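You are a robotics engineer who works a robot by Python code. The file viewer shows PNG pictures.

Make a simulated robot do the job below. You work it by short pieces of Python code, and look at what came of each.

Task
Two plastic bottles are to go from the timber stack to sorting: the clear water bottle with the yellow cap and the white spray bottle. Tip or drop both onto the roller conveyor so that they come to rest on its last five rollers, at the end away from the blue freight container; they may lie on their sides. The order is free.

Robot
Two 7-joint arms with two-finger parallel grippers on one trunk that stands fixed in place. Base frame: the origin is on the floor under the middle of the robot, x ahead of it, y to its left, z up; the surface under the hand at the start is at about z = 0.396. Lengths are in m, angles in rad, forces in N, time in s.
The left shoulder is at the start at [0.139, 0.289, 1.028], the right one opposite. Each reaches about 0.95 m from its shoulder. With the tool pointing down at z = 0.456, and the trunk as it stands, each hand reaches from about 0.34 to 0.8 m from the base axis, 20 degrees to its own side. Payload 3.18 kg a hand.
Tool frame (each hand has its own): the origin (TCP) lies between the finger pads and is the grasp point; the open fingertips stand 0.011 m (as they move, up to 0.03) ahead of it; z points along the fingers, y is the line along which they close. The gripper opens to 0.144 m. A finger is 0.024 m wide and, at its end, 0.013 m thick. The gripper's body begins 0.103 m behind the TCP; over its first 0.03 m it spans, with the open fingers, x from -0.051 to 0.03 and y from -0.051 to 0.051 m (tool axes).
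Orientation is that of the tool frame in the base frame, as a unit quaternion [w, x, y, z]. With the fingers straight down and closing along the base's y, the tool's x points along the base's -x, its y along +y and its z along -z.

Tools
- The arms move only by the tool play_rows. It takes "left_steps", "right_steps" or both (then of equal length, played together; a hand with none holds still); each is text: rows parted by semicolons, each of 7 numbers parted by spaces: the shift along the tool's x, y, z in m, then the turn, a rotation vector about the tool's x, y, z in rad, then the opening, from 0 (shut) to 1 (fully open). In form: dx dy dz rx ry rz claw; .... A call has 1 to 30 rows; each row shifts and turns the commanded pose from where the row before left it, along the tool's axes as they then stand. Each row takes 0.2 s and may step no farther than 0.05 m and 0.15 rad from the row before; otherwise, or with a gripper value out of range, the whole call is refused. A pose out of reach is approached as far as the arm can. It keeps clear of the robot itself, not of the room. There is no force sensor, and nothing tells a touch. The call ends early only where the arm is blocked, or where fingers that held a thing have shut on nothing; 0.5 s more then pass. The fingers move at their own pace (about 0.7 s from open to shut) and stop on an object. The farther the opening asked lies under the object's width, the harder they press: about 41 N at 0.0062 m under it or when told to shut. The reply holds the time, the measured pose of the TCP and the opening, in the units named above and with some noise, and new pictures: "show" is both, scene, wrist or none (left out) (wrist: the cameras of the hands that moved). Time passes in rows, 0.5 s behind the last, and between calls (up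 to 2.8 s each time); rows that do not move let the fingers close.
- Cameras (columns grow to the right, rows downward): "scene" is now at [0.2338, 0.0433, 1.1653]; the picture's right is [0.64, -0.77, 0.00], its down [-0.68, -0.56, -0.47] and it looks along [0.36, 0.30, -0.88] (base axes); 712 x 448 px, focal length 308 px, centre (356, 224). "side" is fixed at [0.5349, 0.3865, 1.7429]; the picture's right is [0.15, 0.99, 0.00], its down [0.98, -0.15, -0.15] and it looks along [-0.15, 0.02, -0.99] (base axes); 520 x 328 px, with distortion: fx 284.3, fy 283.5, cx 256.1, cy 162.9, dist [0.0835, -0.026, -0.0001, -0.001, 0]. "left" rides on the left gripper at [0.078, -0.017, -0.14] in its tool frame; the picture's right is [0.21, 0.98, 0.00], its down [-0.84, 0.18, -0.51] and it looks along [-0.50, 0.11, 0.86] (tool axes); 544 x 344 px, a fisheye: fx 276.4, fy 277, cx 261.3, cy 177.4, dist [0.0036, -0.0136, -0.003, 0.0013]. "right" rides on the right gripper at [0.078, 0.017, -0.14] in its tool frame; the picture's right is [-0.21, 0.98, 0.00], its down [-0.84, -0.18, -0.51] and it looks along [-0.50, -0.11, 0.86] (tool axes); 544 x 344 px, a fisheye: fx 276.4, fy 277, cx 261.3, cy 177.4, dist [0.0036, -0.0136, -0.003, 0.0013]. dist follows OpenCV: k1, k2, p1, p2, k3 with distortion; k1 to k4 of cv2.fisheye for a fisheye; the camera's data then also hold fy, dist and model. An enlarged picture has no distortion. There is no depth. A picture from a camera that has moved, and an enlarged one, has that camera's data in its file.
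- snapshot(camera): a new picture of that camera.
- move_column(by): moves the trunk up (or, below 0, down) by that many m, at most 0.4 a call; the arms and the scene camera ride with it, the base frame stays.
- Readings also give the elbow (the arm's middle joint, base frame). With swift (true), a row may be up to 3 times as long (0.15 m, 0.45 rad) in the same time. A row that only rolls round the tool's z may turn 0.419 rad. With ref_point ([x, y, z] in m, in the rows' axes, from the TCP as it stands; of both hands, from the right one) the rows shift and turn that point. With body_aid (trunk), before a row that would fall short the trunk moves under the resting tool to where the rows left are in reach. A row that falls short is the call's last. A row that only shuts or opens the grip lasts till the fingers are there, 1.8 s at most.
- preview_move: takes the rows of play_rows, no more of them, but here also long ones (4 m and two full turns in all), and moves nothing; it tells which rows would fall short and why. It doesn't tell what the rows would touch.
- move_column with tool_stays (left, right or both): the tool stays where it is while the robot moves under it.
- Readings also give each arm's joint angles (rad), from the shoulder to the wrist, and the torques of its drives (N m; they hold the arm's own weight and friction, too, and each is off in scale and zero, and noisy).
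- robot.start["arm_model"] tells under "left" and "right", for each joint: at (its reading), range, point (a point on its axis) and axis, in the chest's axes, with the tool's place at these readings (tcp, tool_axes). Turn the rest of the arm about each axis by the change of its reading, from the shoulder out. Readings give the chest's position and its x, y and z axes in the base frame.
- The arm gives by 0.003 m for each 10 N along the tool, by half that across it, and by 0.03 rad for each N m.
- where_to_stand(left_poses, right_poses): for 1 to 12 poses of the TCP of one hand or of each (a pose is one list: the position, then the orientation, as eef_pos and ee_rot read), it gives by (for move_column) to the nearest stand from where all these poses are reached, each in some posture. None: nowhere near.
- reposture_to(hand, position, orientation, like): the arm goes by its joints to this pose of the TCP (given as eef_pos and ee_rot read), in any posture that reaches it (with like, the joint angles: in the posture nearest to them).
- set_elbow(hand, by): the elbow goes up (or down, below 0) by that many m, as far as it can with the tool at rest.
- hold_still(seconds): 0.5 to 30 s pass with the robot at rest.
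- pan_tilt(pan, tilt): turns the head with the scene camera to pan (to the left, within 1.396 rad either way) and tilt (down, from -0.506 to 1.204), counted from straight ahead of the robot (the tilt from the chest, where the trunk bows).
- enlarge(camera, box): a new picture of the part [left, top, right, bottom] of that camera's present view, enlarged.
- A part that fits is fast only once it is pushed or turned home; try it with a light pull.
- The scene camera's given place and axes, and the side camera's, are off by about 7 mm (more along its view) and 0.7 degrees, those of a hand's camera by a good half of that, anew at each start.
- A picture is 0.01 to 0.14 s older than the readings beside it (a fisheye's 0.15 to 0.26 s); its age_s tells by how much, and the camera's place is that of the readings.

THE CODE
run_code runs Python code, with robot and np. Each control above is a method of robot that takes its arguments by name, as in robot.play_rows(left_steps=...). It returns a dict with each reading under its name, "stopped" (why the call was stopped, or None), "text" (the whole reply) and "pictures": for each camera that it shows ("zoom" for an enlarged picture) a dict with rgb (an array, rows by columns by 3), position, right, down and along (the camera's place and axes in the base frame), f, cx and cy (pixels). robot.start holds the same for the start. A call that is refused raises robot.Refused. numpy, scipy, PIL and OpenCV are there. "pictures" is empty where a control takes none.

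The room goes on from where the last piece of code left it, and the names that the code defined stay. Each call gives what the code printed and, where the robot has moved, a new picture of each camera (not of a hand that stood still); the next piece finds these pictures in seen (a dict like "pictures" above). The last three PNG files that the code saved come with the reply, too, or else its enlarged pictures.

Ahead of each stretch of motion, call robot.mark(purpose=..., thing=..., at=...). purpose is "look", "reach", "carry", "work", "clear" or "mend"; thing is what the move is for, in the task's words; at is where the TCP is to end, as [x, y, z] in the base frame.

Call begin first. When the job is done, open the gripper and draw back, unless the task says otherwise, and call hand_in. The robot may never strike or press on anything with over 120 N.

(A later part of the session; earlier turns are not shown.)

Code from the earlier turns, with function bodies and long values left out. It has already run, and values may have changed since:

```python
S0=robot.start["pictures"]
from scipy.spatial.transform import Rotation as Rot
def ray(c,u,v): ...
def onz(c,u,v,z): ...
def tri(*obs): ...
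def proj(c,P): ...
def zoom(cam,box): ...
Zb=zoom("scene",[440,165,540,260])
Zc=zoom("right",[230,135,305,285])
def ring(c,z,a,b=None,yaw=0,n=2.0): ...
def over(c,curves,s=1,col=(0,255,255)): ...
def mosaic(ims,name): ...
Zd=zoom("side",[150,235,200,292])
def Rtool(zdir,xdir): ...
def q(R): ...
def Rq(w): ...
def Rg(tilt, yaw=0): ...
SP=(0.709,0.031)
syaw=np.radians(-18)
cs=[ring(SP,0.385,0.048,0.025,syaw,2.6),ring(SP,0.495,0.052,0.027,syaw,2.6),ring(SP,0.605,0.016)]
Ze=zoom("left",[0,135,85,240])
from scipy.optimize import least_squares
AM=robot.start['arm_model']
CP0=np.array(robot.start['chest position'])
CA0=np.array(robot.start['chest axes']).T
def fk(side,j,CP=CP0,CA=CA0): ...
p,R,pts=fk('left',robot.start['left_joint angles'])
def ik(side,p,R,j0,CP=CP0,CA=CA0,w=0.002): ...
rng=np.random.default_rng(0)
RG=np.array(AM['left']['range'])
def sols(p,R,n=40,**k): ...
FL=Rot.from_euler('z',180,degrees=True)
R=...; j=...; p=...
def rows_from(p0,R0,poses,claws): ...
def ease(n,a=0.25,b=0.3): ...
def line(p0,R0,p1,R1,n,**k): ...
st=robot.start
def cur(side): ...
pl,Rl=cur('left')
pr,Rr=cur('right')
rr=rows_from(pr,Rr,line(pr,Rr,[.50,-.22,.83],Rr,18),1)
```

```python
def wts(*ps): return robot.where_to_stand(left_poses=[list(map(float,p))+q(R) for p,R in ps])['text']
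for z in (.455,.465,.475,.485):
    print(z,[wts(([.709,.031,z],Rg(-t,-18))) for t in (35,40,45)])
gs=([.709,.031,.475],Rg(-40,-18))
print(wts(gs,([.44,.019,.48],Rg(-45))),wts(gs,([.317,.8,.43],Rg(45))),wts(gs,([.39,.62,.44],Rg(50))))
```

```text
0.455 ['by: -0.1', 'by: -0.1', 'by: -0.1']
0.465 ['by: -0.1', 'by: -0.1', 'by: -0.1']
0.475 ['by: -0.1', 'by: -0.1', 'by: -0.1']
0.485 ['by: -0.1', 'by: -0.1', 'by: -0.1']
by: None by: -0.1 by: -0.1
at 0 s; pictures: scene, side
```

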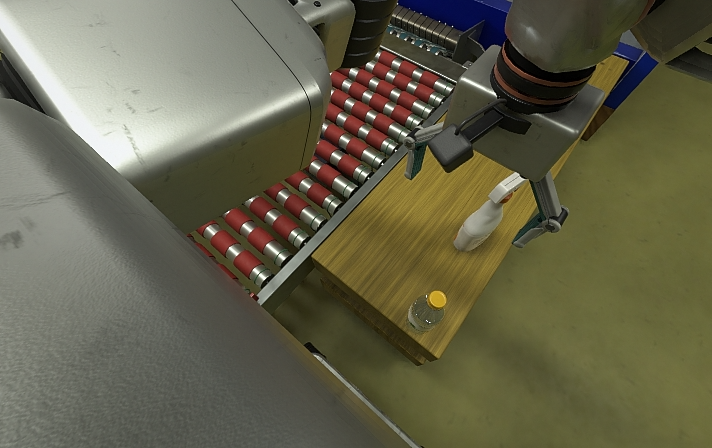

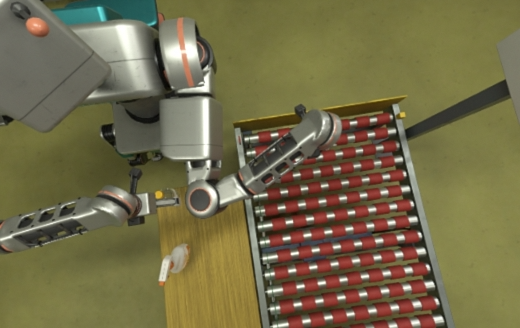

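```python
j0=np.array(robot.start['left_joint angles'])
def dev(ja,jb):
    P=np.array([fk('left',ja+(jb-ja)*s)[0] for s in np.linspace(0,1,21)])
    a,b=P[0],P[-1];u=(b-a)/np.linalg.norm(b-a);s=np.clip((P-a)@u,0,np.linalg.norm(b-a))
    return round(np.linalg.norm(P-a-np.outer(s,u),axis=1).max(),2),round(P[:,2].min(),2),np.round(P[10],2)
for name,p,R in [('pre',[.44,.21,.67],Rg(-45)),('preFL',[.44,.21,.67],Rg(-45)*FL),('pre2',[.44,.13,.59],Rg(-45))]:
    print(name);last=None
    for j in sols(p,R,50):
        if last is None or np.abs(j-last).max()>0.3:
            print('  ',np.round(j,2),'elbow',np.round(fk('left',j)[2][3],2),dev(j0,j));last=j
```

```text
pre
   [ 1.9   1.29 -2.04  2.23  2.07 -0.65 -0.9 ] elbow [0.26 0.63 1.  ] (np.float64(0.75), np.float64(0.67), array([0.28, 0.32, 1.51]))
   [ 1.6   1.32 -1.71  2.23  2.03 -0.75 -0.82] elbow [0.25 0.63 0.98] (np.float64(0.71), np.float64(0.67), array([0.3 , 0.38, 1.49]))
   [ 1.14  1.3  -1.19  2.23  1.98 -0.89 -0.74] elbow [0.23 0.63 0.94] (np.float64(0.65), np.float64(0.67), array([0.33, 0.46, 1.46]))
   [ 0.36  0.64 -0.04  2.23  2.02 -1.92 -0.35] elbow [0.15 0.51 0.73] (np.float64(0.48), np.float64(0.67), array([0.41, 0.62, 1.31]))
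   [-0.58  2.27  0.2   2.23 -2.84 -0.27 -2.3 ] elbow [0.36 0.56 1.12] (np.float64(0.48), np.float64(0.67), array([0.47, 0.34, 1.22]))
   [-1.12  1.87  0.96  2.23  2.1  -0.6  -0.94] elbow [0.27 0.63 1.01] (np.float64(0.55), np.float64(0.67), array([0.21, 0.67, 1.35]))
   [ 2.32  1.17 -2.55  2.23 -1.09  0.44  1.77] elbow [0.3  0.62 1.05] (np.float64(0.62), np.float64(0.67), array([0.13, 0.16, 1.26]))
   [ 1.71  1.31 -1.83  2.23 -1.47  0.71  1.93] elbow [0.25 0.63 0.98] (np.float64(0.56), np.float64(0.67), array([0.18, 0.22, 1.25]))
   [ 1.02  1.29 -1.05  2.23 -1.66  0.94  1.93] elbow [0.22 0.63 0.93] (np.float64(0.5), np.float64(0.67), array([0.22, 0.28, 1.22]))
   [ 0.65  1.18 -0.61  2.23 -1.81  1.15  1.89] elbow [0.2  0.62 0.88] (np.float64(0.46), np.float64(0.67), array([0.23, 0.32, 1.2 ]))
   [ 0.38  0.81 -0.15  2.23 -2.18  1.68  1.69] elbow [0.15 0.55 0.77] (np.float64(0.4), np.float64(0.67), array([0.24, 0.35, 1.13]))
   [-0.54  2.55  0.01  2.23  0.94  0.49 -0.09] elbow [0.41 0.49 1.17] (np.float64(0.58), np.float64(0.67), array([0.2 , 0.49, 1.38]))
   [ 0.38  0.33  0.13  2.23 -2.84  2.45  1.14] elbow [0.15 0.41 0.68] (np.float64(0.34), np.float64(0.67), array([0.26, 0.33, 1.07]))
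   [-0.58  2.28  0.19  2.23  0.22  0.27  0.65] elbow [0.36 0.56 1.13] (np.float64(0.55), np.float64(0.67), array([0.2 , 0.44, 1.34]))
   [ 2.31 -0.38  2.53  2.23  1.14  1.82 -0.77] elbow [0.48 0.17 1.1 ] (np.float64(0.05), np.float64(0.67), array([0.42, 0.43, 0.72]))
preFL
   [ 2.32  1.17 -2.55  2.23  2.27 -0.44  2.  ] elbow [0.3  0.62 1.05] (np.float64(0.79), np.float64(0.67), array([0.26, 0.23, 1.53]))
   [ 2.02  1.27 -2.18  2.23  2.1  -0.6   2.21] elbow [0.27 0.63 1.01] (np.float64(0.76), np.float64(0.67), array([0.27, 0.29, 1.52]))
   [ 1.29  1.32 -1.36  2.23  2.   -0.84  2.38] elbow [0.23 0.63 0.95] (np.float64(0.67), np.float64(0.67), array([0.32, 0.44, 1.47]))
   [ 0.9   1.27 -0.92  2.23  1.97 -0.99  2.45] elbow [0.21 0.63 0.92] (np.float64(0.62), np.float64(0.67), array([0.34, 0.51, 1.43]))
   [ 0.43  0.94 -0.26  2.23  1.96 -1.49  2.64] elbow [0.16 0.58 0.81] (np.float64(0.53), np.float64(0.67), array([0.37, 0.6 , 1.35]))
   [-0.54  2.55  0.01  2.23 -1.95 -0.49  0.16] elbow [0.41 0.49 1.17] (np.float64(0.52), np.float64(0.67), array([0.42, 0.3 , 1.26]))
   [ 0.36  0.48  0.05  2.23  2.09 -2.18  2.9 ] elbow [0.14 0.46 0.7 ] (np.float64(0.47), np.float64(0.67), array([0.43, 0.63, 1.29]))
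   [-0.58  2.28  0.2   2.23 -2.81 -0.27  0.82] elbow [0.36 0.56 1.13] (np.float64(0.48), np.float64(0.67), array([0.47, 0.34, 1.22]))
   [ 0.41  0.18  0.22  2.23  2.43 -2.84 -2.98] elbow [0.15 0.36 0.67] (np.float64(0.45), np.float64(0.67), array([0.48, 0.61, 1.26]))
   [-0.64  2.15  0.31  2.23  2.84 -0.28  1.41] elbow [0.34 0.59 1.1 ] (np.float64(0.56), np.float64(0.67), array([0.3 , 0.68, 1.38]))
   [ 2.31 -0.38  2.53  2.23 -0.85 -1.82  0.37] elbow [0.48 0.17 1.1 ] (np.float64(0.24), np.float64(0.63), array([0.26, 0.73, 0.88]))
   [ 1.36  1.32 -1.44  2.23 -1.57  0.82 -1.21] elbow [0.24 0.63 0.96] (np.float64(0.54), np.float64(0.67), array([0.2 , 0.25, 1.24]))
   [ 0.93  1.27 -0.95  2.23 -1.69  0.98 -1.22] elbow [0.22 0.63 0.92] (np.float64(0.5), np.float64(0.67), array([0.22, 0.29, 1.22]))
   [ 0.6   1.15 -0.54  2.23 -1.85  1.19 -1.27] elbow [0.19 0.61 0.87] (np.float64(0.45), np.float64(0.67), array([0.23, 0.32, 1.19]))
   [ 0.36  0.48  0.05  2.23 -2.58  2.17 -1.77] elbow [0.14 0.46 0.7 ] (np.float64(0.36), np.float64(0.67), array([0.25, 0.34, 1.09]))
   [-0.58  2.28  0.19  2.23  0.2   0.27 -2.47] elbow [0.36 0.56 1.13] (np.float64(0.55), np.float64(0.67), array([0.2 , 0.44, 1.33]))
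   [-0.63  2.17  0.29  2.23 -0.35  0.27 -1.96] elbow [0.34 0.58 1.1 ] (np.float64(0.52), np.float64(0.67), array([0.22, 0.41, 1.3 ]))
   [-0.82  1.97  0.59  2.23 -1.09  0.44 -1.37] elbow [0.3  0.62 1.05] (np.float64(0.48), np.float64(0.67), array([0.24, 0.39, 1.25]))
   [ 2.31 -0.38  2.54  2.23  1.14  1.82  2.37] elbow [0.48 0.17 1.1 ] (np.float64(0.05), np.float64(0.67), array([0.42, 0.43, 0.72]))
pre2
   [ 2.07  0.79 -2.53  2.12  2.08 -0.02 -1.09] elbow [0.41 0.53 1.01] (np.float64(0.78), np.float64(0.59), array([0.33, 0.25, 1.51]))
   [ 1.52  1.03 -1.83  2.12  1.61 -0.52 -0.58] elbow [0.32 0.58 0.92] (np.float64(0.71), np.float64(0.59), array([0.34, 0.36, 1.47]))
   [ 1.07  1.03 -1.29  2.12  1.62 -0.81 -0.56] elbow [0.27 0.58 0.86] (np.float64(0.65), np.float64(0.59), array([0.38, 0.45, 1.43]))
   [ 0.76  0.94 -0.91  2.12  1.63 -1.05 -0.54] elbow [0.23 0.57 0.81] (np.float64(0.59), np.float64(0.59), array([0.41, 0.51, 1.39]))
   [ 0.47  0.7  -0.49  2.12  1.65 -1.45 -0.51] elbow [0.17 0.51 0.74] (np.float64(0.52), np.float64(0.59), array([0.44, 0.57, 1.33]))
   [ 0.32  0.27 -0.12  2.12  1.71 -2.03 -0.45] elbow [0.12 0.38 0.67] (np.float64(0.46), np.float64(0.59), array([0.5 , 0.61, 1.26]))
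   [ 0.31  0.05  0.03  2.12  1.76 -2.35 -0.4 ] elbow [0.12 0.31 0.66] (np.float64(0.44), np.float64(0.59), array([0.53, 0.61, 1.22]))
   [-1.06  2.37  0.58  2.12 -2.3  -0.02 -2.98] elbow [0.41 0.53 1.02] (np.float64(0.47), np.float64(0.59), array([0.43, 0.36, 1.21]))
   [-1.06  2.37  0.59  2.12 -2.72 -0.01 -2.56] elbow [0.41 0.53 1.02] (np.float64(0.46), np.float64(0.59), array([0.47, 0.37, 1.19]))
   [-1.13  2.3   0.69  2.12  1.68 -0.1  -0.68] elbow [0.4  0.55 1.  ] (np.float64(0.58), np.float64(0.59), array([0.23, 0.61, 1.39]))
   [ 2.07  0.78 -2.54  2.12 -0.64  0.01  1.62] elbow [0.41 0.53 1.02] (np.float64(0.68), np.float64(0.59), array([0.16, 0.15, 1.33]))
   [ 1.25  1.04 -1.51  2.12 -1.88  0.69  2.22] elbow [0.29 0.59 0.88] (np.float64(0.56), np.float64(0.59), array([0.25, 0.21, 1.25]))
   [ 0.8   0.96 -0.96  2.12 -2.06  1.01  2.06] elbow [0.24 0.57 0.82] (np.float64(0.5), np.float64(0.59), array([0.27, 0.27, 1.22]))
   [ 0.48  0.71 -0.5   2.12 -2.31  1.43  1.81] elbow [0.18 0.52 0.74] (np.float64(0.43), np.float64(0.59), array([0.29, 0.31, 1.17]))
   [ 0.36  0.49 -0.28  2.12 -2.54  1.74  1.58] elbow [0.14 0.45 0.7 ] (np.float64(0.4), np.float64(0.59), array([0.29, 0.32, 1.13]))
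   [ 0.31  0.24 -0.1   2.12 -2.84  2.08  1.29] elbow [0.12 0.37 0.67] (np.float64(0.37), np.float64(0.59), array([0.3 , 0.31, 1.1 ]))
   [ 0.34 -0.22  0.21  2.12  2.52  2.84  0.37] elbow [0.13 0.21 0.67] (np.float64(0.2), np.float64(0.59), array([0.58, 0.53, 0.76]))
   [-0.94  2.55  0.38  2.12  1.52  0.26 -0.55] elbow [0.45 0.48 1.06] (np.float64(0.59), np.float64(0.59), array([0.24, 0.56, 1.41]))
   [-1.07  2.36  0.6   2.12 -0.73  0.01  1.71] elbow [0.41 0.53 1.02] (np.float64(0.52), np.float64(0.59), array([0.3 , 0.39, 1.3 ]))
at 0 s; pictures: none, as the robot has not moved
```

```python
import time
def prev(poses,right=True):
    pl,Rl=cur('left');pr,Rr=cur('right')
    ll=rows_from(pl,Rl,poses,1)
    kw={}
    if right:
        kw['right_steps']=rows_from(pr,Rr,[([.50,-.22,.83],Rr)]*len(poses),1)
    try: return robot.preview_move(left_steps=ll,**kw)
    except robot.Refused as e: return {'text':'REF '+str(e)}
t0=time.time()
G=np.array([.44,.019,.48])
for yaw in (-75,-50,-25,0,30,60):
  for al in (40,):
    for fl in (0,1):
        R=Rg(-al,yaw)*(FL if fl else Rot.identity())
        pre=G-0.12*R.apply([0,0,1])
        r=prev([(pre,R),(G,R)])
        print(yaw,al,fl,r['text'][:200])
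print(time.time()-t0,r.keys())
```

```text
-75 40 0 left hand would fall short: row 1, 2 (row 1: the arm would meet the robot's body; short by 0.553 m and 2.635 rad; another posture of the arm reaches the last pose; with body_aid the robot looks for a 
-75 40 1 left hand would fall short: row 1, 2 (row 1: the arm would meet the robot's body; short by 0.558 m and 0.681 rad; another posture of the arm reaches the last pose; with body_aid the robot looks for a 
-50 40 0 left hand would fall short: row 1, 2 (row 1: the arm would meet the robot's body; short by 0.529 m and 2.286 rad; another posture of the arm reaches the last pose; with body_aid the robot looks for a 
-50 40 1 left hand would fall short: row 1, 2 (row 1: the arm would meet the robot's body; short by 0.527 m and 0.908 rad; another posture of the arm reaches the last pose; with body_aid the robot looks for a 
-25 40 0 left hand would fall short: row 1, 2 (row 1: the arm would meet the robot's body; short by 0.504 m and 1.885 rad; another posture of the arm reaches the last pose; with body_aid the robot looks for a 
-25 40 1 left hand would fall short: row 1, 2 (row 1: the arm would meet the robot's body; short by 0.496 m and 1.187 rad; another posture of the arm reaches the last pose; with body_aid the robot looks for a 
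0 40 0 left hand would fall short: row 1, 2 (row 1: the arm would meet the robot's body; short by 0.487 m and 1.518 rad; another posture of the arm reaches the last pose; with body_aid the robot looks for a 
0 40 1 left hand would fall short: row 1, 2 (row 1: the arm would meet the robot's body; short by 0.485 m and 1.501 rad; another posture of the arm reaches the last pose; with body_aid the robot looks for a 
30 40 0 left hand would fall short: row 1, 2 (row 1: the arm would meet the robot's body; short by 0.5 m and 1.117 rad; another posture of the arm reaches the last pose; with body_aid the robot looks for a pl
30 40 1 left hand would fall short: row 1, 2 (row 1: the arm would meet the robot's body; short by 0.489 m and 1.92 rad; another posture of the arm reaches the last pose; with body_aid the robot looks for a p
60 40 0 left hand would fall short: row 1, 2 (row 1: the arm would meet the robot's body; short by 0.527 m and 0.785 rad; no clear posture reaches the last pose from here; it does with the tool turned by [-0.
60 40 1 left hand would fall short: row 1, 2 (row 1: the arm would meet the robot's body; short by 0.511 m and 2.339 rad; another posture of the arm reaches the last pose; with body_aid the robot looks for a 
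6.382164001464844 dict_keys(['stopped', 'text', 'left hand would fall short', 'pictures'])
at 0 s; pictures: scene, side
```

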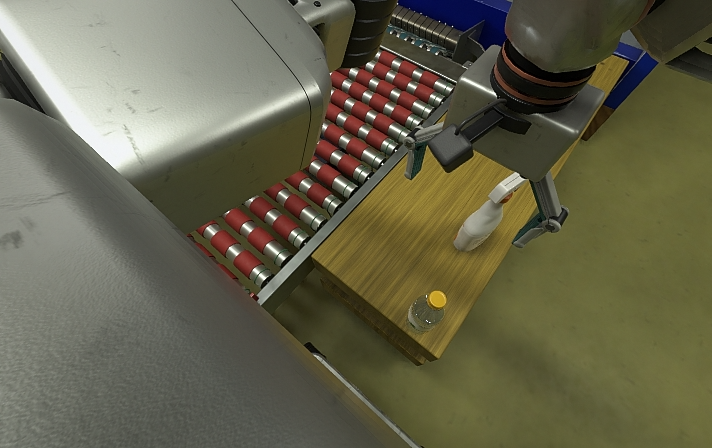

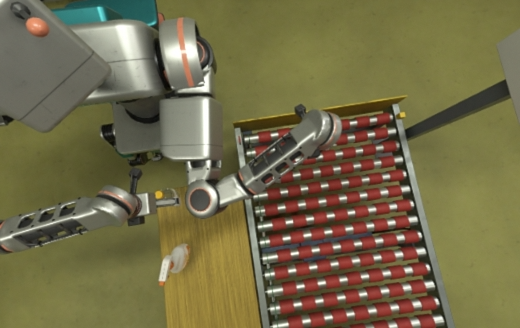

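```python
print('rail post',onz(S0['right'],40,218,0))
pr,Rr=cur('right')
tgt=[.56,-.20,.82]
rr=rows_from(pr,Rr,line(pr,Rr,tgt,Rr,9),1)
pv=robot.preview_move(right_steps=rr)['text'];print(pv)
if pv.startswith('every'):
    robot.mark(purpose="clear",thing="the way to the two bottles",at=tgt)
    st=robot.play_rows(right_steps=rr);print(st['text'])
for yaw in (-75,-50,-25,0,30):
    for fl in (0,1):
        R=Rg(-40,yaw)*(FL if fl else Rot.identity())
        pre=G-0.12*R.apply([0,0,1])
        print(yaw,fl,prev([(pre,R),(G,R)],False)['text'][:170])
```

```text
rail post [ 0.9625 -1.3874  0.    ]
every row is in reach
t: 2.3
left_eef_pos: [0.3844, 0.5674, 0.8361]
left_ee_rot: [-0.001, -0.001, 1.0, 0.0]
left_opening: 0.1439
left_joint angles: [1.876, -0.14, 1.278, 2.192, 0.625, 2.388, 0.202]
left_joint torques: [18.45, 0.35, -8.95, 1.41, 0.28, -0.33, -0.17]
left_elbow: [0.5003, 0.2666, 0.9862]
right_eef_pos: [0.5595, -0.2, 0.8196]
right_ee_rot: [-0.001, 0.001, 1.0, 0.002]
right_opening: 0.1435
right_joint angles: [2.143, 0.737, -1.602, 1.991, -2.082, 1.922, -2.506]
right_joint torques: [21.72, 0.19, 8.58, -0.37, 0.0, 0.46, -0.18]
right_elbow: [0.4254, -0.5101, 1.0651]
right joints allow a turn about the tool's z of: [5.934, -0.524]
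trunk travel left (down, up): [-0.116, 0.254]
chest position: [0.1206, -0.0002, 1.036]
chest axes: [[0.9022, 0.0, -0.4314], [0.0, 1.0, 0.0], [0.4314, 0.0, 0.9022]]
head pan, tilt: [0.689, 1.082]
-75 0 left hand would fall short: row 1, 2 (row 1: the arm would meet the robot's body; short by 0.553 m and 2.635 rad; another posture of the arm reaches the last pose; with b
-75 1 left hand would fall short: row 1, 2 (row 1: the arm would meet the robot's body; short by 0.558 m and 0.681 rad; another posture of the arm reaches the last pose; with b
-50 0 left hand would fall short: row 1, 2 (row 1: the arm would meet the robot's body; short by 0.529 m and 2.286 rad; another posture of the arm reaches the last pose; with b
-50 1 left hand would fall short: row 1, 2 (row 1: the arm would meet the robot's body; short by 0.526 m and 0.908 rad; another posture of the arm reaches the last pose; with b
-25 0 left hand would fall short: row 1, 2 (row 1: the arm would meet the robot's body; short by 0.504 m and 1.885 rad; another posture of the arm reaches the last pose; with b
-25 1 left hand would fall short: row 1, 2 (row 1: the arm would meet the robot's body; short by 0.496 m and 1.187 rad; another posture of the arm reaches the last pose; with b
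0 0 left hand would fall short: row 1, 2 (row 1: the arm would meet the robot's body; short by 0.487 m and 1.518 rad; another posture of the arm reaches the last pose; with b
0 1 left hand would fall short: row 1, 2 (row 1: the arm would meet the robot's body; short by 0.485 m and 1.501 rad; another posture of the arm reaches the last pose; with b
30 0 left hand would fall short: row 1, 2 (row 1: the arm would meet the robot's body; short by 0.5 m and 1.117 rad; another posture of the arm reaches the last pose; with bod
30 1 left hand would fall short: row 1, 2 (row 1: the arm would meet the robot's body; short by 0.488 m and 1.92 rad; another posture of the arm reaches the last pose; with bo
at 2 s; pictures: scene, right, side
```

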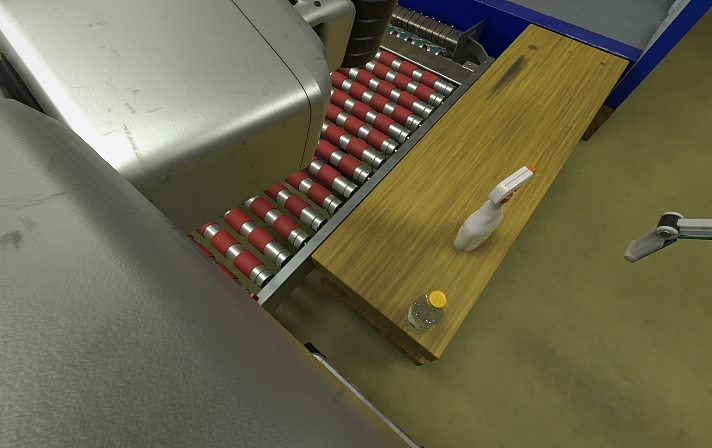

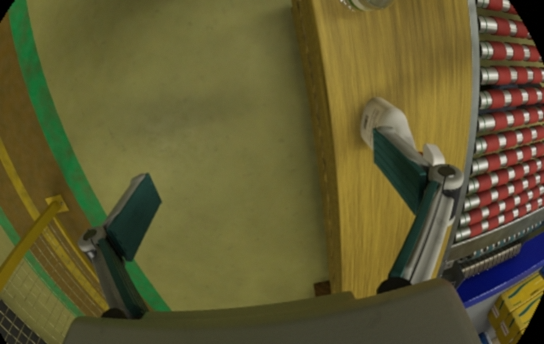

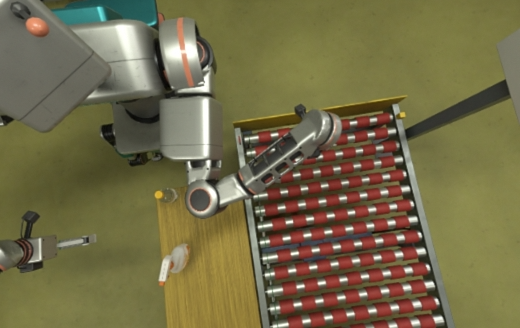

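```python
SR1=seen['right']
PRE=[.44,.21,.67]
robot.mark(purpose="reach",thing="clear water bottle with the yellow cap",at=[.44,.019,.48])
try:
    st=robot.reposture_to(hand="left",position=PRE,orientation=q(Rg(-45)),like=[1.14,1.3,-1.19,2.23,1.98,-0.89,-0.74]);print(st['text'])
except robot.Refused as e: print('refused',e)
```

```text
refused it found no way there; nothing moved
at 2 s; pictures: scene, side
```

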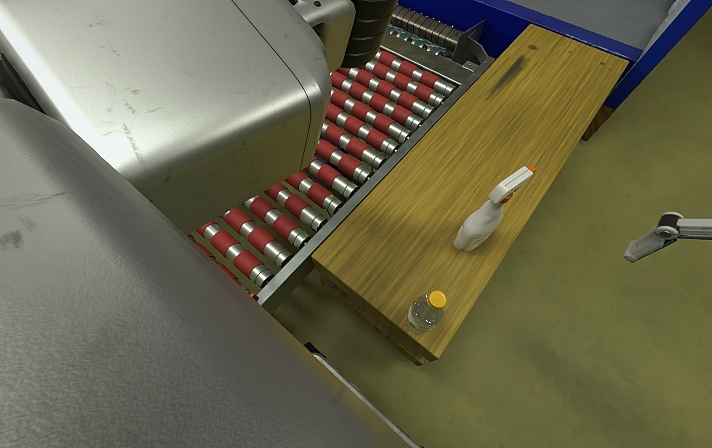

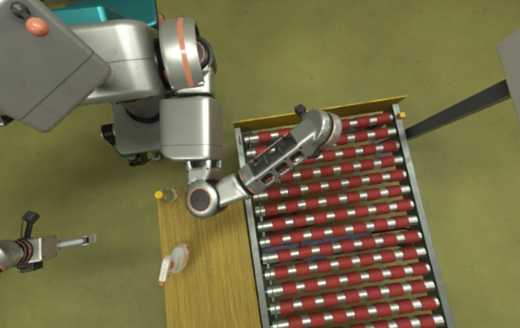

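```python
def fkb(J,CP=CP0,CA=CA0,side='left'):
    m=AM[side];N=len(J);R=np.tile(np.eye(3),(N,1,1));t=np.zeros((N,3));pts=[]
    for i in range(7):
        p=np.array(m['point'][i]);a=np.array(m['axis'][i]);a=a/np.linalg.norm(a)
        pts.append(R@p+t)
        K=np.array([[0,-a[2],a[1]],[a[2],0,-a[0]],[-a[1],a[0],0]]);th=(J[:,i]-m['at'][i])[:,None,None]
        Ri=np.eye(3)+np.sin(th)*K+(1-np.cos(th))*(K@K)
        t=np.einsum('nij,nj->ni',R,p-Ri@p)+t;R=R@Ri
    return CP+(R@np.array(m['tcp'])+t)@CA.T,CA@R@np.array(m['tool_axes']).T,CP+np.stack(pts,1)@CA.T
N=16
def optpath(jb,pg,Rgoal,seed=None):
    J0=j0+(jb-j0)*np.linspace(0,1,N+1)[1:,None]
    lo=RG[:,0]+.1;hi=RG[:,1]-.1;lo[1]=-0.14;lo[0]=-0.4
    def f(x):
        J=np.vstack([j0,x.reshape(N,7)]);P,R,pts=fkb(J)
        return np.r_[np.diff(P,axis=0).ravel(),0.08*np.diff(R,axis=0).ravel(),0.06*np.diff(J,axis=0).ravel(),
            5*(P[-1]-pg),2*(R[-1]-Rgoal.as_matrix()).ravel(),3*np.minimum(0,P[:,2]-0.56),3*np.minimum(0,pts[:,5,2]-0.62)]
    s=least_squares(f,np.clip(J0,lo+1e-3,hi-1e-3).ravel(),bounds=(np.tile(lo,N),np.tile(hi,N)),max_nfev=80)
    return np.vstack([j0,s.x.reshape(N,7)]),s.cost
res={}
for nm,jb,R in [('neg',[1.07,1.03,-1.29,2.12,1.62,-0.81,-0.56],Rg(-45)),('negFL',[1.07,1.03,-1.29,2.12,1.62,-0.81,2.58],Rg(-45)*FL)]:
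    J,c=optpath(np.array(jb),np.array([.44,.12,.58]),R);res[nm]=J
    P,Rm,pts=fkb(J);print(nm,c,'len',np.linalg.norm(np.diff(P,axis=0),axis=1).sum())
    for i in range(N+1): print(np.round(J[i],2),np.round(P[i],2),'z',np.round(Rm[i][:,2],2),'x',np.round(Rm[i][:,0],1),'el',np.round(pts[i,3],2))
```

```text
neg 0.03177709524850263 len 0.5904742941889458
[ 1.88 -0.14  1.28  2.19  0.62  2.39  0.2 ] [0.38 0.57 0.84] z [-0.  0. -1.] x [-1.  0.  0.] el [0.5  0.27 0.99]
[ 1.52 -0.14  0.94  2.05  0.3   2.68  0.16] [0.38 0.57 0.85] z [-0.38  0.17 -0.91] x [-0.9 -0.   0.4] el [0.47 0.26 0.87]
[ 1.23 -0.14  0.65  1.92  0.06  2.76  0.19] [0.38 0.56 0.86] z [-0.69  0.38 -0.62] x [-0.7 -0.1  0.7] el [0.41 0.26 0.79]
[ 1.01 -0.14  0.46  1.8  -0.15  2.76  0.24] [0.39 0.53 0.86] z [-0.84  0.5  -0.22] x [-0.4 -0.3  0.9] el [0.36 0.25 0.74]
[ 0.82 -0.11  0.33  1.68 -0.38  2.76  0.24] [0.39 0.5  0.86] z [-0.83  0.52  0.21] x [-0.1 -0.5  0.9] el [0.3  0.26 0.7 ]
[ 0.64 -0.01  0.21  1.59 -0.59  2.76  0.16] [0.4  0.46 0.87] z [-0.69  0.41  0.6 ] x [ 0.2 -0.7  0.7] el [0.24 0.29 0.68]
[ 0.48  0.16  0.08  1.54 -0.74  2.7   0.04] [0.4  0.43 0.87] z [-0.47  0.18  0.87] x [ 0.4 -0.8  0.4] el [0.18 0.35 0.67]
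[ 0.37  0.42 -0.07  1.54 -0.78  2.55 -0.1 ] [0.41 0.39 0.86] z [-0.25 -0.15  0.96] x [ 0.5 -0.9  0. ] el [0.14 0.44 0.69]
[ 0.3   0.72 -0.27  1.58 -0.69  2.32 -0.21] [0.42 0.36 0.84] z [-0.08 -0.46  0.88] x [ 0.5 -0.8 -0.3] el [0.13 0.52 0.75]
[ 0.29  0.94 -0.5   1.63 -0.51  2.04 -0.28] [0.42 0.32 0.81] z [ 0.07 -0.66  0.75] x [ 0.5 -0.6 -0.6] el [0.13 0.57 0.8 ]
[ 0.35  1.13 -0.74  1.73 -0.29  1.73 -0.32] [0.42 0.29 0.78] z [ 0.2  -0.8   0.57] x [ 0.5 -0.4 -0.8] el [0.15 0.61 0.85]
[ 0.47  1.26 -0.97  1.85 -0.07  1.39 -0.34] [0.43 0.26 0.74] z [ 0.31 -0.88  0.36] x [ 0.4 -0.2 -0.9] el [0.16 0.63 0.89]
[ 0.62  1.33 -1.19  2.    0.17  1.01 -0.35] [0.43 0.23 0.71] z [ 0.4  -0.91  0.12] x [ 0.3  0.  -0.9] el [0.17 0.64 0.92]
[ 0.79  1.35 -1.38  2.13  0.45  0.6  -0.39] [0.43 0.2  0.68] z [ 0.44 -0.89 -0.12] x [ 0.2  0.2 -0.9] el [0.18 0.64 0.93]
[ 0.98  1.3  -1.52  2.22  0.79  0.18 -0.45] [0.43 0.17 0.64] z [ 0.4  -0.85 -0.35] x [ 0.1  0.4 -0.9] el [0.2  0.63 0.92]
[ 1.18  1.19 -1.6   2.22  1.18 -0.22 -0.51] [0.44 0.14 0.61] z [ 0.24 -0.79 -0.56] x [ 0.   0.6 -0.8] el [0.25 0.62 0.91]
[ 1.37  1.01 -1.66  2.1   1.57 -0.6  -0.54] [0.44 0.12 0.58] z [ 0.   -0.71 -0.71] x [-0.   0.7 -0.7] el [0.31 0.58 0.89]
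negFL 0.02547797496601175 len 0.5552847144107542
[ 1.88 -0.14  1.28  2.19  0.62  2.39  0.2 ] [0.38 0.57 0.84] z [-0.  0. -1.] x [-1.  0.  0.] el [0.5  0.27 0.99]
[ 1.43 -0.14  0.95  2.23  0.61  2.72  0.07] [0.4  0.58 0.82] z [-0.1   0.27 -0.96] x [-1.   0.1  0.1] el [0.45 0.26 0.84]
[ 1.   -0.14  0.59  2.33  0.74  2.76  0.23] [0.41 0.57 0.8 ] z [-0.13  0.56 -0.82] x [-1.   0.2  0.3] el [0.35 0.25 0.73]
[ 0.73 -0.13  0.32  2.39  0.87  2.66  0.44] [0.42 0.54 0.78] z [-0.08  0.71 -0.7 ] x [-0.9  0.3  0.4] el [0.27 0.25 0.69]
[ 0.5  -0.05  0.05  2.41  0.97  2.53  0.66] [0.43 0.5  0.77] z [ 0.02  0.83 -0.56] x [-0.8  0.3  0.5] el [0.19 0.27 0.67]
[ 0.31  0.07 -0.18  2.41  1.06  2.38  0.88] [0.43 0.47 0.75] z [ 0.17  0.89 -0.42] x [-0.7  0.4  0.6] el [0.12 0.31 0.66]
[ 0.16  0.23 -0.38  2.41  1.14  2.21  1.09] [0.44 0.44 0.73] z [ 0.38  0.87 -0.3 ] x [-0.5  0.5  0.7] el [0.07 0.36 0.68]
[ 0.05  0.41 -0.53  2.41  1.23  2.03  1.28] [0.44 0.4  0.71] z [ 0.61  0.77 -0.22] x [-0.4  0.5  0.8] el [0.03 0.42 0.7 ]
[-0.02  0.61 -0.66  2.39  1.29  1.82  1.45] [0.44 0.37 0.7 ] z [ 0.8   0.58 -0.16] x [-0.2  0.5  0.8] el [0.02 0.48 0.74]
[-0.04  0.8  -0.75  2.37  1.35  1.6   1.61] [0.45 0.34 0.68] z [ 0.94  0.33 -0.13] x [-0.   0.4  0.9] el [0.03 0.53 0.78]
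[-0.01  0.98 -0.83  2.33  1.39  1.36  1.75] [0.45 0.31 0.67] z [ 0.99  0.04 -0.13] x [0.1 0.3 0.9] el [0.06 0.58 0.82]
[ 0.08  1.13 -0.91  2.29  1.44  1.09  1.89] [0.45 0.27 0.65] z [ 0.95 -0.25 -0.17] x [0.2 0.2 1. ] el [0.09 0.61 0.85]
[ 0.22  1.23 -0.98  2.26  1.48  0.76  2.03] [0.45 0.24 0.63] z [ 0.83 -0.5  -0.24] x [ 0.3 -0.   1. ] el [0.12 0.62 0.88]
[ 0.41  1.27 -1.05  2.22  1.5   0.39  2.17] [0.45 0.21 0.62] z [ 0.65 -0.69 -0.33] x [ 0.3 -0.2  0.9] el [0.15 0.63 0.89]
[ 0.62  1.24 -1.11  2.18  1.52 -0.02  2.31] [0.45 0.18 0.61] z [ 0.43 -0.79 -0.44] x [ 0.2 -0.4  0.9] el [0.18 0.62 0.89]
[ 0.83  1.14 -1.19  2.15  1.55 -0.42  2.45] [0.44 0.15 0.59] z [ 0.21 -0.79 -0.57] x [ 0.1 -0.6  0.8] el [0.22 0.61 0.87]
[ 1.04  0.99 -1.27  2.1   1.59 -0.82  2.6 ] [0.44 0.12 0.58] z [ 0.   -0.71 -0.71] x [ 0.  -0.7  0.7] el [0.27 0.58 0.85]
at 2 s; pictures: none, as the robot has not moved
```

```python
def optpath2(Jinit,pg,Rgoal,wR=0.12,wJ=0.05):
    lo=RG[:,0]+.2;hi=RG[:,1]-.2;lo[1]=-0.10;lo[0]=0.15
    def f(x):
        J=np.vstack([j0,x.reshape(N,7)]);P,R,pts=fkb(J)
        return np.r_[np.diff(P,axis=0).ravel(),wR*np.diff(R,axis=0).ravel(),wJ*np.diff(J,axis=0).ravel(),
            5*(P[-1]-pg),2*(R[-1]-Rgoal.as_matrix()).ravel(),3*np.minimum(0,P[:,2]-0.56),3*np.minimum(0,pts[:,5,2]-0.62),3*np.maximum(0,P[:,0]-0.58)]
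    s=least_squares(f,np.clip(Jinit[1:],lo+1e-3,hi-1e-3).ravel(),bounds=(np.tile(lo,N),np.tile(hi,N)),max_nfev=80)
    return np.vstack([j0,s.x.reshape(N,7)]),s.cost
Ji=res['negFL'].copy();Ji[:,6]-=np.linspace(0,np.pi,N+1)
for wR in (0.08,0.15):
    J,c=optpath2(Ji,np.array([.44,.14,.60]),Rg(-45),wR);res[wR]=J
    P,Rm,pts=fkb(J);RR=Rot.from_matrix(Rm)
    print(wR,c,'len',np.linalg.norm(np.diff(P,axis=0),axis=1).sum(),'rot',(RR[1:]*RR[:-1].inv()).magnitude().sum())
    for i in range(N+1): print(np.round(J[i],2),np.round(P[i],2),'z',np.round(Rm[i][:,2],2),'x',np.round(Rm[i][:,0],1),'el',np.round(pts[i,3],2))
    poses=[(P[i],RR[i]) for i in range(1,N+1)]+[(G,Rg(-45)),(G+[0,0,.06],Rg(-45)),([.40,.42,.58],Rg(0)),([.317,.85,.50],Rg(45)),([.317,.85,.43],Rg(45))]
    print(prev(poses,False)['text'])
```

```text
0.08 0.0301221940504496 len 0.5581203849171448 rot 6.276767300845609
[ 1.88 -0.14  1.28  2.19  0.62  2.39  0.2 ] [0.38 0.57 0.84] z [-0.  0. -1.] x [-1.  0.  0.] el [0.5  0.27 0.99]
[ 1.48 -0.1   0.93  2.05  0.4   2.66  0.03] [0.38 0.59 0.84] z [-0.34  0.21 -0.92] x [-0.9  0.1  0.4] el [0.46 0.28 0.86]
[ 1.1  -0.1   0.57  2.02  0.36  2.66  0.05] [0.39 0.58 0.84] z [-0.57  0.53 -0.63] x [-0.7  0.1  0.7] el [0.38 0.27 0.75]
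[ 0.84 -0.08  0.3   1.98  0.27  2.63  0.05] [0.4  0.55 0.83] z [-0.62  0.72 -0.31] x [-0.4  0.1  0.9] el [0.31 0.27 0.7 ]
[ 0.61 -0.01  0.05  1.94  0.19  2.59  0.04] [0.4  0.52 0.83] z [-0.53  0.85  0.04] x [-0.1 -0.1  1. ] el [0.23 0.29 0.67]
[ 0.43  0.12 -0.16  1.9   0.15  2.52 -0.01] [0.41 0.49 0.82] z [-0.31  0.88  0.36] x [ 0.2 -0.3  0.9] el [0.16 0.33 0.66]
[ 0.28  0.3  -0.36  1.89  0.15  2.42 -0.09] [0.42 0.45 0.81] z [-0.02  0.8   0.6 ] x [ 0.4 -0.5  0.7] el [0.11 0.38 0.68]
[ 0.19  0.51 -0.55  1.92  0.21  2.3  -0.19] [0.42 0.42 0.81] z [0.3  0.62 0.72] x [ 0.5 -0.7  0.4] el [0.08 0.45 0.71]
[ 0.15  0.75 -0.75  1.99  0.33  2.14 -0.3 ] [0.43 0.38 0.8 ] z [0.58 0.39 0.72] x [ 0.5 -0.9  0.1] el [0.08 0.52 0.75]
[ 0.15  0.95 -0.89  2.03  0.44  1.94 -0.35] [0.43 0.35 0.78] z [0.76 0.08 0.65] x [ 0.3 -0.9 -0.3] el [0.09 0.57 0.8 ]
[ 0.22  1.1  -1.02  2.02  0.49  1.73 -0.37] [0.43 0.32 0.76] z [ 0.81 -0.23  0.54] x [ 0.2 -0.8 -0.6] el [0.11 0.6  0.84]
[ 0.33  1.23 -1.15  2.05  0.59  1.44 -0.38] [0.44 0.28 0.73] z [ 0.8  -0.49  0.36] x [ 0.  -0.6 -0.8] el [0.13 0.62 0.88]
[ 0.49  1.33 -1.26  2.12  0.72  1.09 -0.4 ] [0.44 0.25 0.7 ] z [ 0.73 -0.67  0.13] x [-0.1 -0.3 -0.9] el [0.15 0.64 0.91]
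[ 0.68  1.38 -1.36  2.21  0.89  0.68 -0.43] [0.44 0.22 0.68] z [ 0.62 -0.77 -0.12] x [-0.2  0.  -1. ] el [0.17 0.64 0.93]
[ 0.89  1.36 -1.43  2.26  1.13  0.22 -0.49] [0.44 0.19 0.65] z [ 0.47 -0.81 -0.36] x [-0.2  0.3 -0.9] el [0.19 0.64 0.93]
[ 1.1   1.26 -1.49  2.24  1.4  -0.24 -0.55] [0.44 0.17 0.63] z [ 0.26 -0.79 -0.56] x [-0.1  0.5 -0.8] el [0.23 0.63 0.92]
[ 1.3   1.08 -1.54  2.14  1.66 -0.69 -0.59] [0.44 0.14 0.6 ] z [ 0.   -0.71 -0.71] x [-0.   0.7 -0.7] el [0.29 0.6  0.9 ]
left hand would fall short: row 2, 3, 4, 5, 6, 7, 8, 9, 10, 11, 12, 13, 14, 15, 16, 17, 18, 19, 20, 21 (row 2: the arm would meet the robot's body; short by 0.008 m and 0.384 rad; another posture of the arm reaches the last pose; with body_aid the robot looks for a place from which the rows are in reach)
0.15 0.05932348957090492 len 0.6215113630034639 rot 5.288627047393101
[ 1.88 -0.14  1.28  2.19  0.62  2.39  0.2 ] [0.38 0.57 0.84] z [-0.  0. -1.] x [-1.  0.  0.] el [0.5  0.27 0.99]
[ 1.54 -0.1   0.95  2.09  0.37  2.66  0.15] [0.38 0.59 0.85] z [-0.31  0.19 -0.93] x [-1.  -0.1  0.3] el [0.47 0.28 0.88]
[ 1.3  -0.1   0.71  2.01  0.24  2.66  0.29] [0.37 0.58 0.87] z [-0.58  0.38 -0.72] x [-0.8 -0.2  0.5] el [0.43 0.27 0.81]
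[ 1.1  -0.1   0.52  1.92  0.06  2.66  0.4 ] [0.37 0.56 0.88] z [-0.77  0.49 -0.41] x [-0.6 -0.4  0.7] el [0.38 0.27 0.75]
[ 0.94 -0.1   0.41  1.82 -0.15  2.66  0.48] [0.37 0.53 0.88] z [-0.86  0.51 -0.06] x [-0.4 -0.5  0.8] el [0.33 0.26 0.72]
[ 0.8  -0.1   0.35  1.72 -0.39  2.66  0.53] [0.37 0.49 0.89] z [-0.84  0.45  0.29] x [-0.1 -0.7  0.7] el [0.29 0.26 0.7 ]
[ 0.67 -0.08  0.33  1.64 -0.63  2.66  0.52] [0.38 0.46 0.89] z [-0.74  0.31  0.6 ] x [ 0.1 -0.8  0.5] el [0.25 0.27 0.68]
[ 0.53  0.03  0.25  1.61 -0.84  2.66  0.4 ] [0.38 0.42 0.88] z [-0.57  0.1   0.82] x [ 0.2 -0.9  0.3] el [0.2  0.31 0.67]
[ 0.41  0.29  0.05  1.58 -0.99  2.66  0.11] [0.39 0.38 0.87] z [-0.39 -0.16  0.91] x [ 0.4 -0.9 -0. ] el [0.16 0.39 0.68]
[ 0.37  0.62 -0.26  1.55 -0.94  2.52 -0.16] [0.4  0.34 0.84] z [-0.25 -0.43  0.87] x [ 0.4 -0.9 -0.3] el [0.15 0.49 0.73]
[ 0.47  0.92 -0.64  1.57 -0.71  2.23 -0.29] [0.41 0.3  0.81] z [-0.14 -0.66  0.74] x [ 0.4 -0.7 -0.6] el [0.17 0.57 0.79]
[ 0.68  1.12 -1.07  1.65 -0.45  1.88 -0.31] [0.41 0.27 0.77] z [-0.03 -0.84  0.55] x [ 0.4 -0.5 -0.8] el [0.2  0.6  0.85]
[ 0.98  1.23 -1.48  1.78 -0.2   1.49 -0.26] [0.42 0.24 0.73] z [ 0.08 -0.95  0.31] x [ 0.4 -0.3 -0.9] el [0.22 0.62 0.9 ]
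[ 1.31  1.28 -1.88  1.93  0.04  1.06 -0.2 ] [0.42 0.21 0.7 ] z [ 0.17 -0.98  0.05] x [ 0.3 -0.  -1. ] el [0.23 0.63 0.93]
[ 1.64  1.24 -2.22  2.09  0.38  0.61 -0.21] [0.42 0.18 0.66] z [ 0.22 -0.95 -0.22] x [ 0.2  0.3 -0.9] el [0.26 0.62 0.96]
[ 1.85  1.12 -2.37  2.2   0.96  0.16 -0.39] [0.43 0.15 0.63] z [ 0.19 -0.84 -0.5 ] x [ 0.1  0.5 -0.8] el [0.31 0.61 0.98]
[ 1.92  0.96 -2.29  2.15  1.68 -0.26 -0.66] [0.44 0.14 0.6 ] z [ 0.   -0.71 -0.71] x [ 0.   0.7 -0.7] el [0.36 0.57 0.98]
left hand would fall short: row 3, 4, 5, 6, 7, 8, 9, 10, 11, 12, 13, 14, 15, 16, 17, 18, 19, 20, 21 (row 3: the arm would meet the robot's body; short by 0.025 m and 0.436 rad; another posture of the arm reaches the last pose; with body_aid the robot looks for a place from which the rows are in reach)
at 2 s; pictures: scene, side
```

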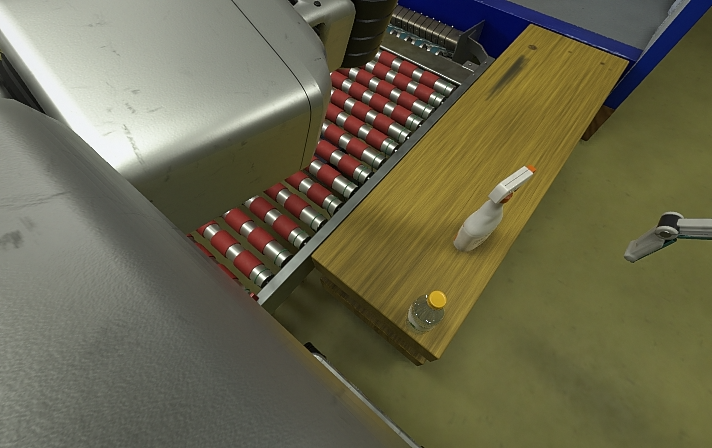

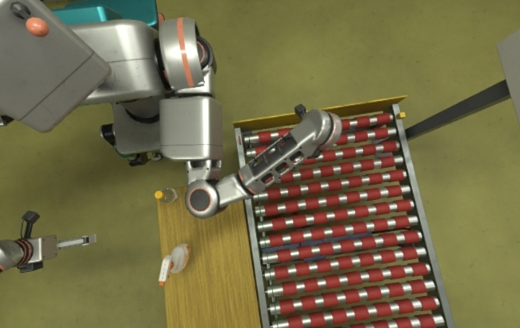

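```python
import re
tail=[(np.array([.44,.14,.60]),Rg(-45)),(G,Rg(-45)),(G+[0,0,.06],Rg(-45)),([.40,.42,.58],Rg(0)),([.317,.85,.50],Rg(45)),([.317,.85,.43],Rg(45))]
def firstfail(t):
    m=re.search(r'row (\d+)',t); return 99 if t.startswith('every') else (int(m.group(1)) if m else -1)
def Rdir(az,tilt,roll):
    # tilt the down-pointing start frame toward azimuth az, after a roll about the vertical
    ax=np.array([np.sin(np.radians(az)),-np.cos(np.radians(az)),0])
    return Rot.from_rotvec(ax*np.radians(tilt))*Rot.from_euler('z',roll,degrees=True)*Rtool([0,0,-1],[-1,0,0])
found=[];t0=time.time()
while time.time()-t0<50:
    p=rng.uniform([.45,.3,.52],[.85,.75,.75]);a=(rng.uniform(-40,80),rng.uniform(20,80),rng.uniform(-90,10))
    t=prev([(p,Rdir(*a))]+tail,False)['text']
    found.append((firstfail(t),p,a,t))
found.sort(key=lambda x:-x[0]);print(len(found),[f[0] for f in found])
for f in found[:14]: print(f[0],np.round(f[1],2),np.round(f[2]),f[3][28:150])
```

```text
16 [2, 2, 1, 1, 1, 1, 1, 1, 1, 1, 1, 1, 1, 1, 1, 1]
2 [0.49 0.69 0.59] [-19.  59.  -9.] row 2, 3, 4, 5, 6 (row 2: the arm would meet the robot's body; short by 0.196 m and 0.471 rad; another posture of the arm 
2 [0.6  0.61 0.55] [-34.  59. -70.] row 2, 3, 4, 5, 6 (row 2: the arm would meet the robot's body; short by 0.237 m and 0.367 rad; another posture of the arm 
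1 [0.71 0.6  0.53] [10. 61.  0.] row 1, 2, 3, 4, 5, 6 (row 1: the arm would meet the robot's body; short by 0.271 m and 0.646 rad; another posture of the a
1 [0.83 0.47 0.65] [72. 23.  8.] row 1, 2, 3, 4, 5, 6, 7 (row 1: the arm would meet the robot's body; short by 0.355 m and 0.314 rad; another posture of th
1 [0.63 0.68 0.56] [ 72.  66. -25.] row 1, 2, 3, 4, 5, 6, 7 (row 1: the arm would meet the robot's body; short by 0.296 m and 0.942 rad; another posture of th
1 [0.52 0.5  0.65] [  8.  74. -35.] row 1, 2, 3, 4, 5, 6, 7 (row 1: the arm would meet the robot's body; short by 0.153 m and 0.908 rad; another posture of th
1 [0.57 0.52 0.74] [ 13.  42. -35.] row 1, 2, 3, 4, 5, 6, 7 (row 1: the arm would meet the robot's body; short by 0.117 m and 0.524 rad; another posture of th
1 [0.73 0.59 0.53] [ 73.  48. -20.] row 1, 2, 3, 4, 5, 6, 7 (row 1: the arm would meet the robot's body; short by 0.357 m and 0.681 rad; another posture of th
1 [0.69 0.37 0.75] [ 54.  60. -63.] row 1, 2, 3, 4, 5, 6, 7 (row 1: the arm would meet the robot's body; short by 0.32 m and 1.274 rad; another posture of the
1 [0.53 0.34 0.65] [-15.  45. -14.] row 1, 2, 3, 4, 5, 6, 7 (row 1: the arm would meet the robot's body; short by 0.269 m and 0.681 rad; another posture of th
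1 [0.69 0.44 0.54] [ -3.  32. -35.] row 1, 2, 3, 4, 5, 6, 7 (row 1: the arm would meet the robot's body; short by 0.343 m and 0.646 rad; another posture of th
1 [0.62 0.46 0.61] [  9.  46. -57.] row 1, 2, 3, 4, 5, 6, 7 (row 1: the arm would meet the robot's body; short by 0.267 m and 0.977 rad; another posture of th
1 [0.75 0.54 0.52] [  9.  34. -30.] row 1, 2, 3, 4, 5, 6 (row 1: the arm would meet the robot's body; short by 0.324 m and 0.524 rad; another posture of the a
1 [0.79 0.63 0.55] [ 20.  48. -46.] row 1, 2, 3, 4, 5, 6 (row 1: the arm would meet the robot's body; short by 0.324 m and 0.733 rad; another posture of the a
at 2 s; pictures: scene, side
```

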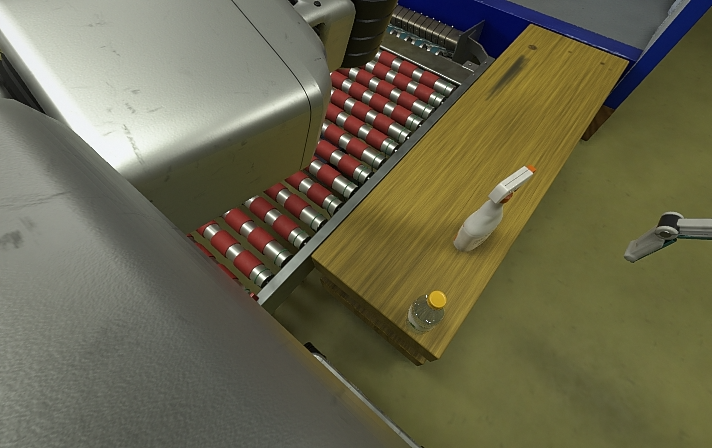

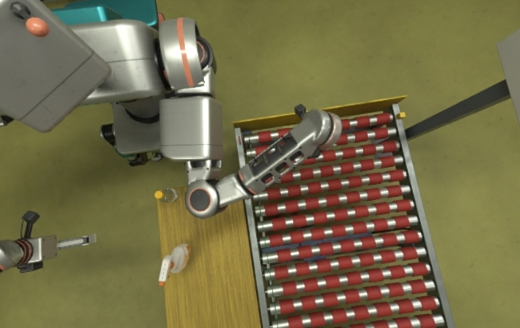

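```python
from scipy.optimize import minimize
def legs(Js,n=12):
    return np.vstack([Js[0]]+[a+(b-a)*np.linspace(0,1,n+1)[1:,None] for a,b in zip(Js[:-1],Js[1:])])
def tube(P):
    a,b=P[0],P[-1];L=np.linalg.norm(b-a);u=(b-a)/L;s=np.clip((P-a)@u,0,L)
    return np.linalg.norm(P-a-np.outer(s,u),axis=1).max(), min(a[2],b[2])-P[:,2].min()
def stats(Js,n=12):
    J=legs(Js,n);P,R,pts=fkb(J)
    L=np.linalg.norm(np.diff(P,axis=0),axis=1).sum();A=(np.linalg.norm(np.diff(R,axis=0),axis=(1,2))/np.sqrt(2)).sum()
    tb=np.array([tube(P[i*n:(i+1)*n+1]) for i in range(len(Js)-1)])
    return J,P,R,pts,L,A,tb
def cost(x,jb):
    J,P,R,pts,L,A,tb=stats([j0,*x.reshape(-1,7),jb])
    return L+0.2*A+0.03*np.linalg.norm(np.diff(J,axis=0),axis=1).sum()+200*(np.maximum(0,tb[:,0]-.16)**2).sum()+200*(np.maximum(0,tb[:,1]-.02)**2).sum()+50*(np.minimum(0,P[:,2]-.56)**2).sum()+50*(np.minimum(0,pts[:,5,2]-.62)**2).sum()
best=[]
for PREp in ([.44,.16,.62],):
  for jb0 in ([1.5,1.2,-1.7,2.2,1.8,-.7,-.7],[1.07,1.1,-1.25,2.15,1.7,-0.81,-0.56],[0.7,1.0,-0.8,2.15,1.7,-1.1,-0.54]):
    jb,e=ik('left',np.array(PREp),Rg(-45),np.array(jb0))
    for x0 in ([0.9,0.3,-0.2,1.2,1.2,0.5,0],[1.3,0.3,0,0.6,1.2,0.5,0]):
        s=minimize(cost,x0,args=(jb,),method='L-BFGS-B',bounds=[(0.2,2.5),(0.1,2),(-2.3,2.3),(0.3,2.3),(-2.6,2.6),(-2.3,2.3),(-2.7,2.7)],options={'maxiter':80})
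        J,P,R,pts,L,A,tb=stats([j0,s.x,jb]);best.append((s.fun,s.x,jb))
        print(round(s.fun,2),np.round(s.x,2),np.round(jb,2),'L',round(L,2),'A',round(A,2),np.round(tb.ravel(),2),'mid',np.round(P[12],2),np.round(R[12][:,2],2))
best.sort(key=lambda b:b[0])
J,P,R,pts,L,A,tb=stats([j0,best[0][1],best[0][2]],6)
for i in range(13): print(np.round(P[i],2),'z',np.round(R[i][:,2],2),'x',np.round(R[i][:,0],1),'el',np.round(pts[i,3],2),'wr',np.round(pts[i,5],2))
```

```text
2.99 [ 0.2   0.1  -0.99  1.71  0.14  1.96 -0.28] [ 1.47  1.15 -1.7   2.17  1.76 -0.64 -0.67] L 1.27 A 6.29 [0.19 0.   0.18 0.  ] mid [0.41 0.12 0.76] [0.68 0.43 0.59]
4.31 [ 1.6   2.   -1.59  2.3   0.45  2.3  -0.08] [ 1.47  1.15 -1.7   2.17  1.76 -0.64 -0.67] L 1.76 A 6.35 [0.22 0.   0.2  0.  ] mid [0.35 0.52 1.18] [ 0.1  -0.18  0.98]
2.82 [ 0.2   0.1  -0.87  1.73  0.22  1.86 -0.3 ] [ 1.08  1.13 -1.24  2.17  1.74 -0.84 -0.61] L 1.21 A 6.3 [0.18 0.   0.18 0.  ] mid [0.45 0.16 0.76] [0.67 0.45 0.59]
3.7 [ 2.05  0.1  -0.42  1.03  1.9   2.3   0.83] [ 1.08  1.13 -1.24  2.17  1.74 -0.84 -0.61] L 1.9 A 6.9 [0.18 0.   0.19 0.  ] mid [0.85 0.39 1.22] [ 0.59  0.68 -0.43]
2.68 [ 0.2   0.1  -0.72  1.75  0.24  1.78 -0.32] [ 0.71  1.02 -0.79  2.17  1.74 -1.11 -0.56] L 1.16 A 6.31 [0.17 0.   0.17 0.  ] mid [0.47 0.2  0.77] [0.62 0.48 0.62]
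3.03 [ 0.96  0.1  -0.08  0.79 -0.55  2.3  -0.26] [ 0.71  1.02 -0.79  2.17  1.74 -1.11 -0.56] L 1.35 A 6.24 [0.19 0.   0.18 0.  ] mid [0.66 0.37 0.85] [0.01 0.16 0.99]
[0.38 0.57 0.84] z [-0.  0. -1.] x [-1.  0.  0.] el [0.5  0.27 0.99] wr [0.38 0.57 1.09]
[0.35 0.62 0.89] z [-0.38  0.32 -0.87] x [-0.9  0.1  0.4] el [0.48 0.28 0.9 ] wr [0.44 0.54 1.11]
[0.36 0.62 0.96] z [-0.61  0.61 -0.51] x [-0.5  0.1  0.8] el [0.43 0.28 0.81] wr [0.51 0.47 1.08]
[0.42 0.58 0.99] z [-0.6   0.8  -0.02] x [-0. -0.  1.] el [0.37 0.29 0.74] wr [0.57 0.38 1.  ]
[0.49 0.49 0.97] z [-0.31  0.85  0.42] x [ 0.4 -0.3  0.9] el [0.28 0.29 0.69] wr [0.57 0.27 0.87]
[0.52 0.36 0.89] z [0.15 0.74 0.65] x [ 0.7 -0.6  0.5] el [0.18 0.3  0.66] wr [0.49 0.17 0.72]
[0.47 0.2  0.77] z [0.62 0.48 0.62] x [ 0.6 -0.8  0.1] el [0.07 0.3  0.67] wr [0.32 0.08 0.61]
[0.54 0.16 0.78] z [0.78 0.13 0.62] x [ 0.4 -0.8 -0.4] el [0.1  0.36 0.67] wr [0.35 0.13 0.63]
[0.59 0.11 0.77] z [ 0.84 -0.26  0.48] x [ 0.2 -0.7 -0.7] el [0.14 0.41 0.68] wr [0.38 0.18 0.65]
[0.6  0.08 0.73] z [ 0.78 -0.59  0.22] x [-0.  -0.4 -0.9] el [0.16 0.46 0.71] wr [0.4  0.22 0.68]
[0.57 0.06 0.69] z [ 0.59 -0.8  -0.11] x [-0.2  0.  -1. ] el [0.19 0.51 0.74] wr [0.42 0.27 0.71]
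[0.51 0.09 0.64] z [ 0.31 -0.85 -0.44] x [-0.2  0.4 -0.9] el [0.21 0.55 0.78] wr [0.43 0.3  0.75]
[0.44 0.16 0.62] z [-0.   -0.71 -0.71] x [-0.   0.7 -0.7] el [0.22 0.59 0.83] wr [0.44 0.34 0.8 ]
at 2 s; pictures: none, as the robot has not moved
```

```python
def cost(x,jb):
    J,P,R,pts,L,A,tb=stats([j0,*x.reshape(-1,7),jb])
    return L+0.25*A+0.03*np.linalg.norm(np.diff(J,axis=0),axis=1).sum()+200*(np.maximum(0,tb[:,0]-.16)**2).sum()+200*(np.maximum(0,tb[:,1]-.02)**2).sum()+50*(np.minimum(0,P[:,2]-.53)**2).sum()+50*(np.minimum(0,pts[:,5,2]-.58)**2).sum()
BND=[(0.0,2.5),(0.1,2),(-2.3,2.3),(0.3,2.35),(-2.7,2.7),(-2.3,2.3),(-2.8,2.8)]
best={}
for nm,jb0,R in [('negFL',[1.07,1.1,-1.25,2.15,1.7,-0.81,2.58],Rg(-50)*FL),('neg',[1.07,1.1,-1.25,2.15,1.7,-0.81,-.56],Rg(-50)),('pos',[1.07,1.1,-1.25,2.15,-1.8,0.81,2.1],Rg(-50)),('posFL',[1.07,1.1,-1.25,2.15,-1.8,0.81,-1.0],Rg(-50)*FL)]:
    jb,e=ik('left',np.array([.44,.16,.60]),R,np.array(jb0));o=[]
    for k in range(7):
        x0=rng.uniform(*np.array(BND).T)
        s=minimize(cost,x0,args=(jb,),method='L-BFGS-B',bounds=BND,options={'maxiter':50});o.append((s.fun,s.x))
    o.sort(key=lambda b:b[0]);best[nm]=(o[0][1],jb)
    J,P,R,pts,L,A,tb=stats([j0,o[0][1],jb])
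    print(nm,round(o[0][0],2),np.round(o[0][1],2),np.round(jb,2),'L',round(L,2),'A',round(A,2),np.round(tb.ravel(),2),'mid',np.round(P[12],2),np.round(R[12][:,2],2))
```

```text
negFL 2.76 [ 0.    0.12 -0.83  1.71  0.33  2.1   1.36] [ 0.99  1.12 -1.21  2.09  1.87 -0.76  2.28] L 1.15 A 5.63 [0.13 0.   0.16 0.  ] mid [0.37 0.23 0.65] [0.69 0.67 0.28]
neg 2.9 [ 0.    0.38 -0.75  1.85 -0.09  2.14 -0.6 ] [ 0.99  1.12 -1.21  2.09  1.87 -0.76 -0.86] L 1.16 A 6.12 [0.16 0.   0.16 0.  ] mid [0.35 0.26 0.77] [0.53 0.37 0.76]
pos 2.5 [ 0.91  0.34  0.01  2.35 -1.02  2.3   0.7 ] [ 1.    1.12 -1.23  2.09 -1.65  0.75  1.89] L 1.18 A 4.68 [0.16 0.   0.16 0.  ] mid [0.23 0.26 1.03] [-0.94 -0.34 -0.01]
posFL 2.06 [ 1.39  0.28  0.01  2.35 -1.24  2.3  -0.84] [ 1.01  1.12 -1.23  2.09 -1.65  0.75 -1.25] L 1.24 A 2.65 [0.17 0.   0.16 0.  ] mid [0.24 0.21 1.07] [-0.74 -0.5  -0.45]
at 2 s; pictures: none, as the robot has not moved
```

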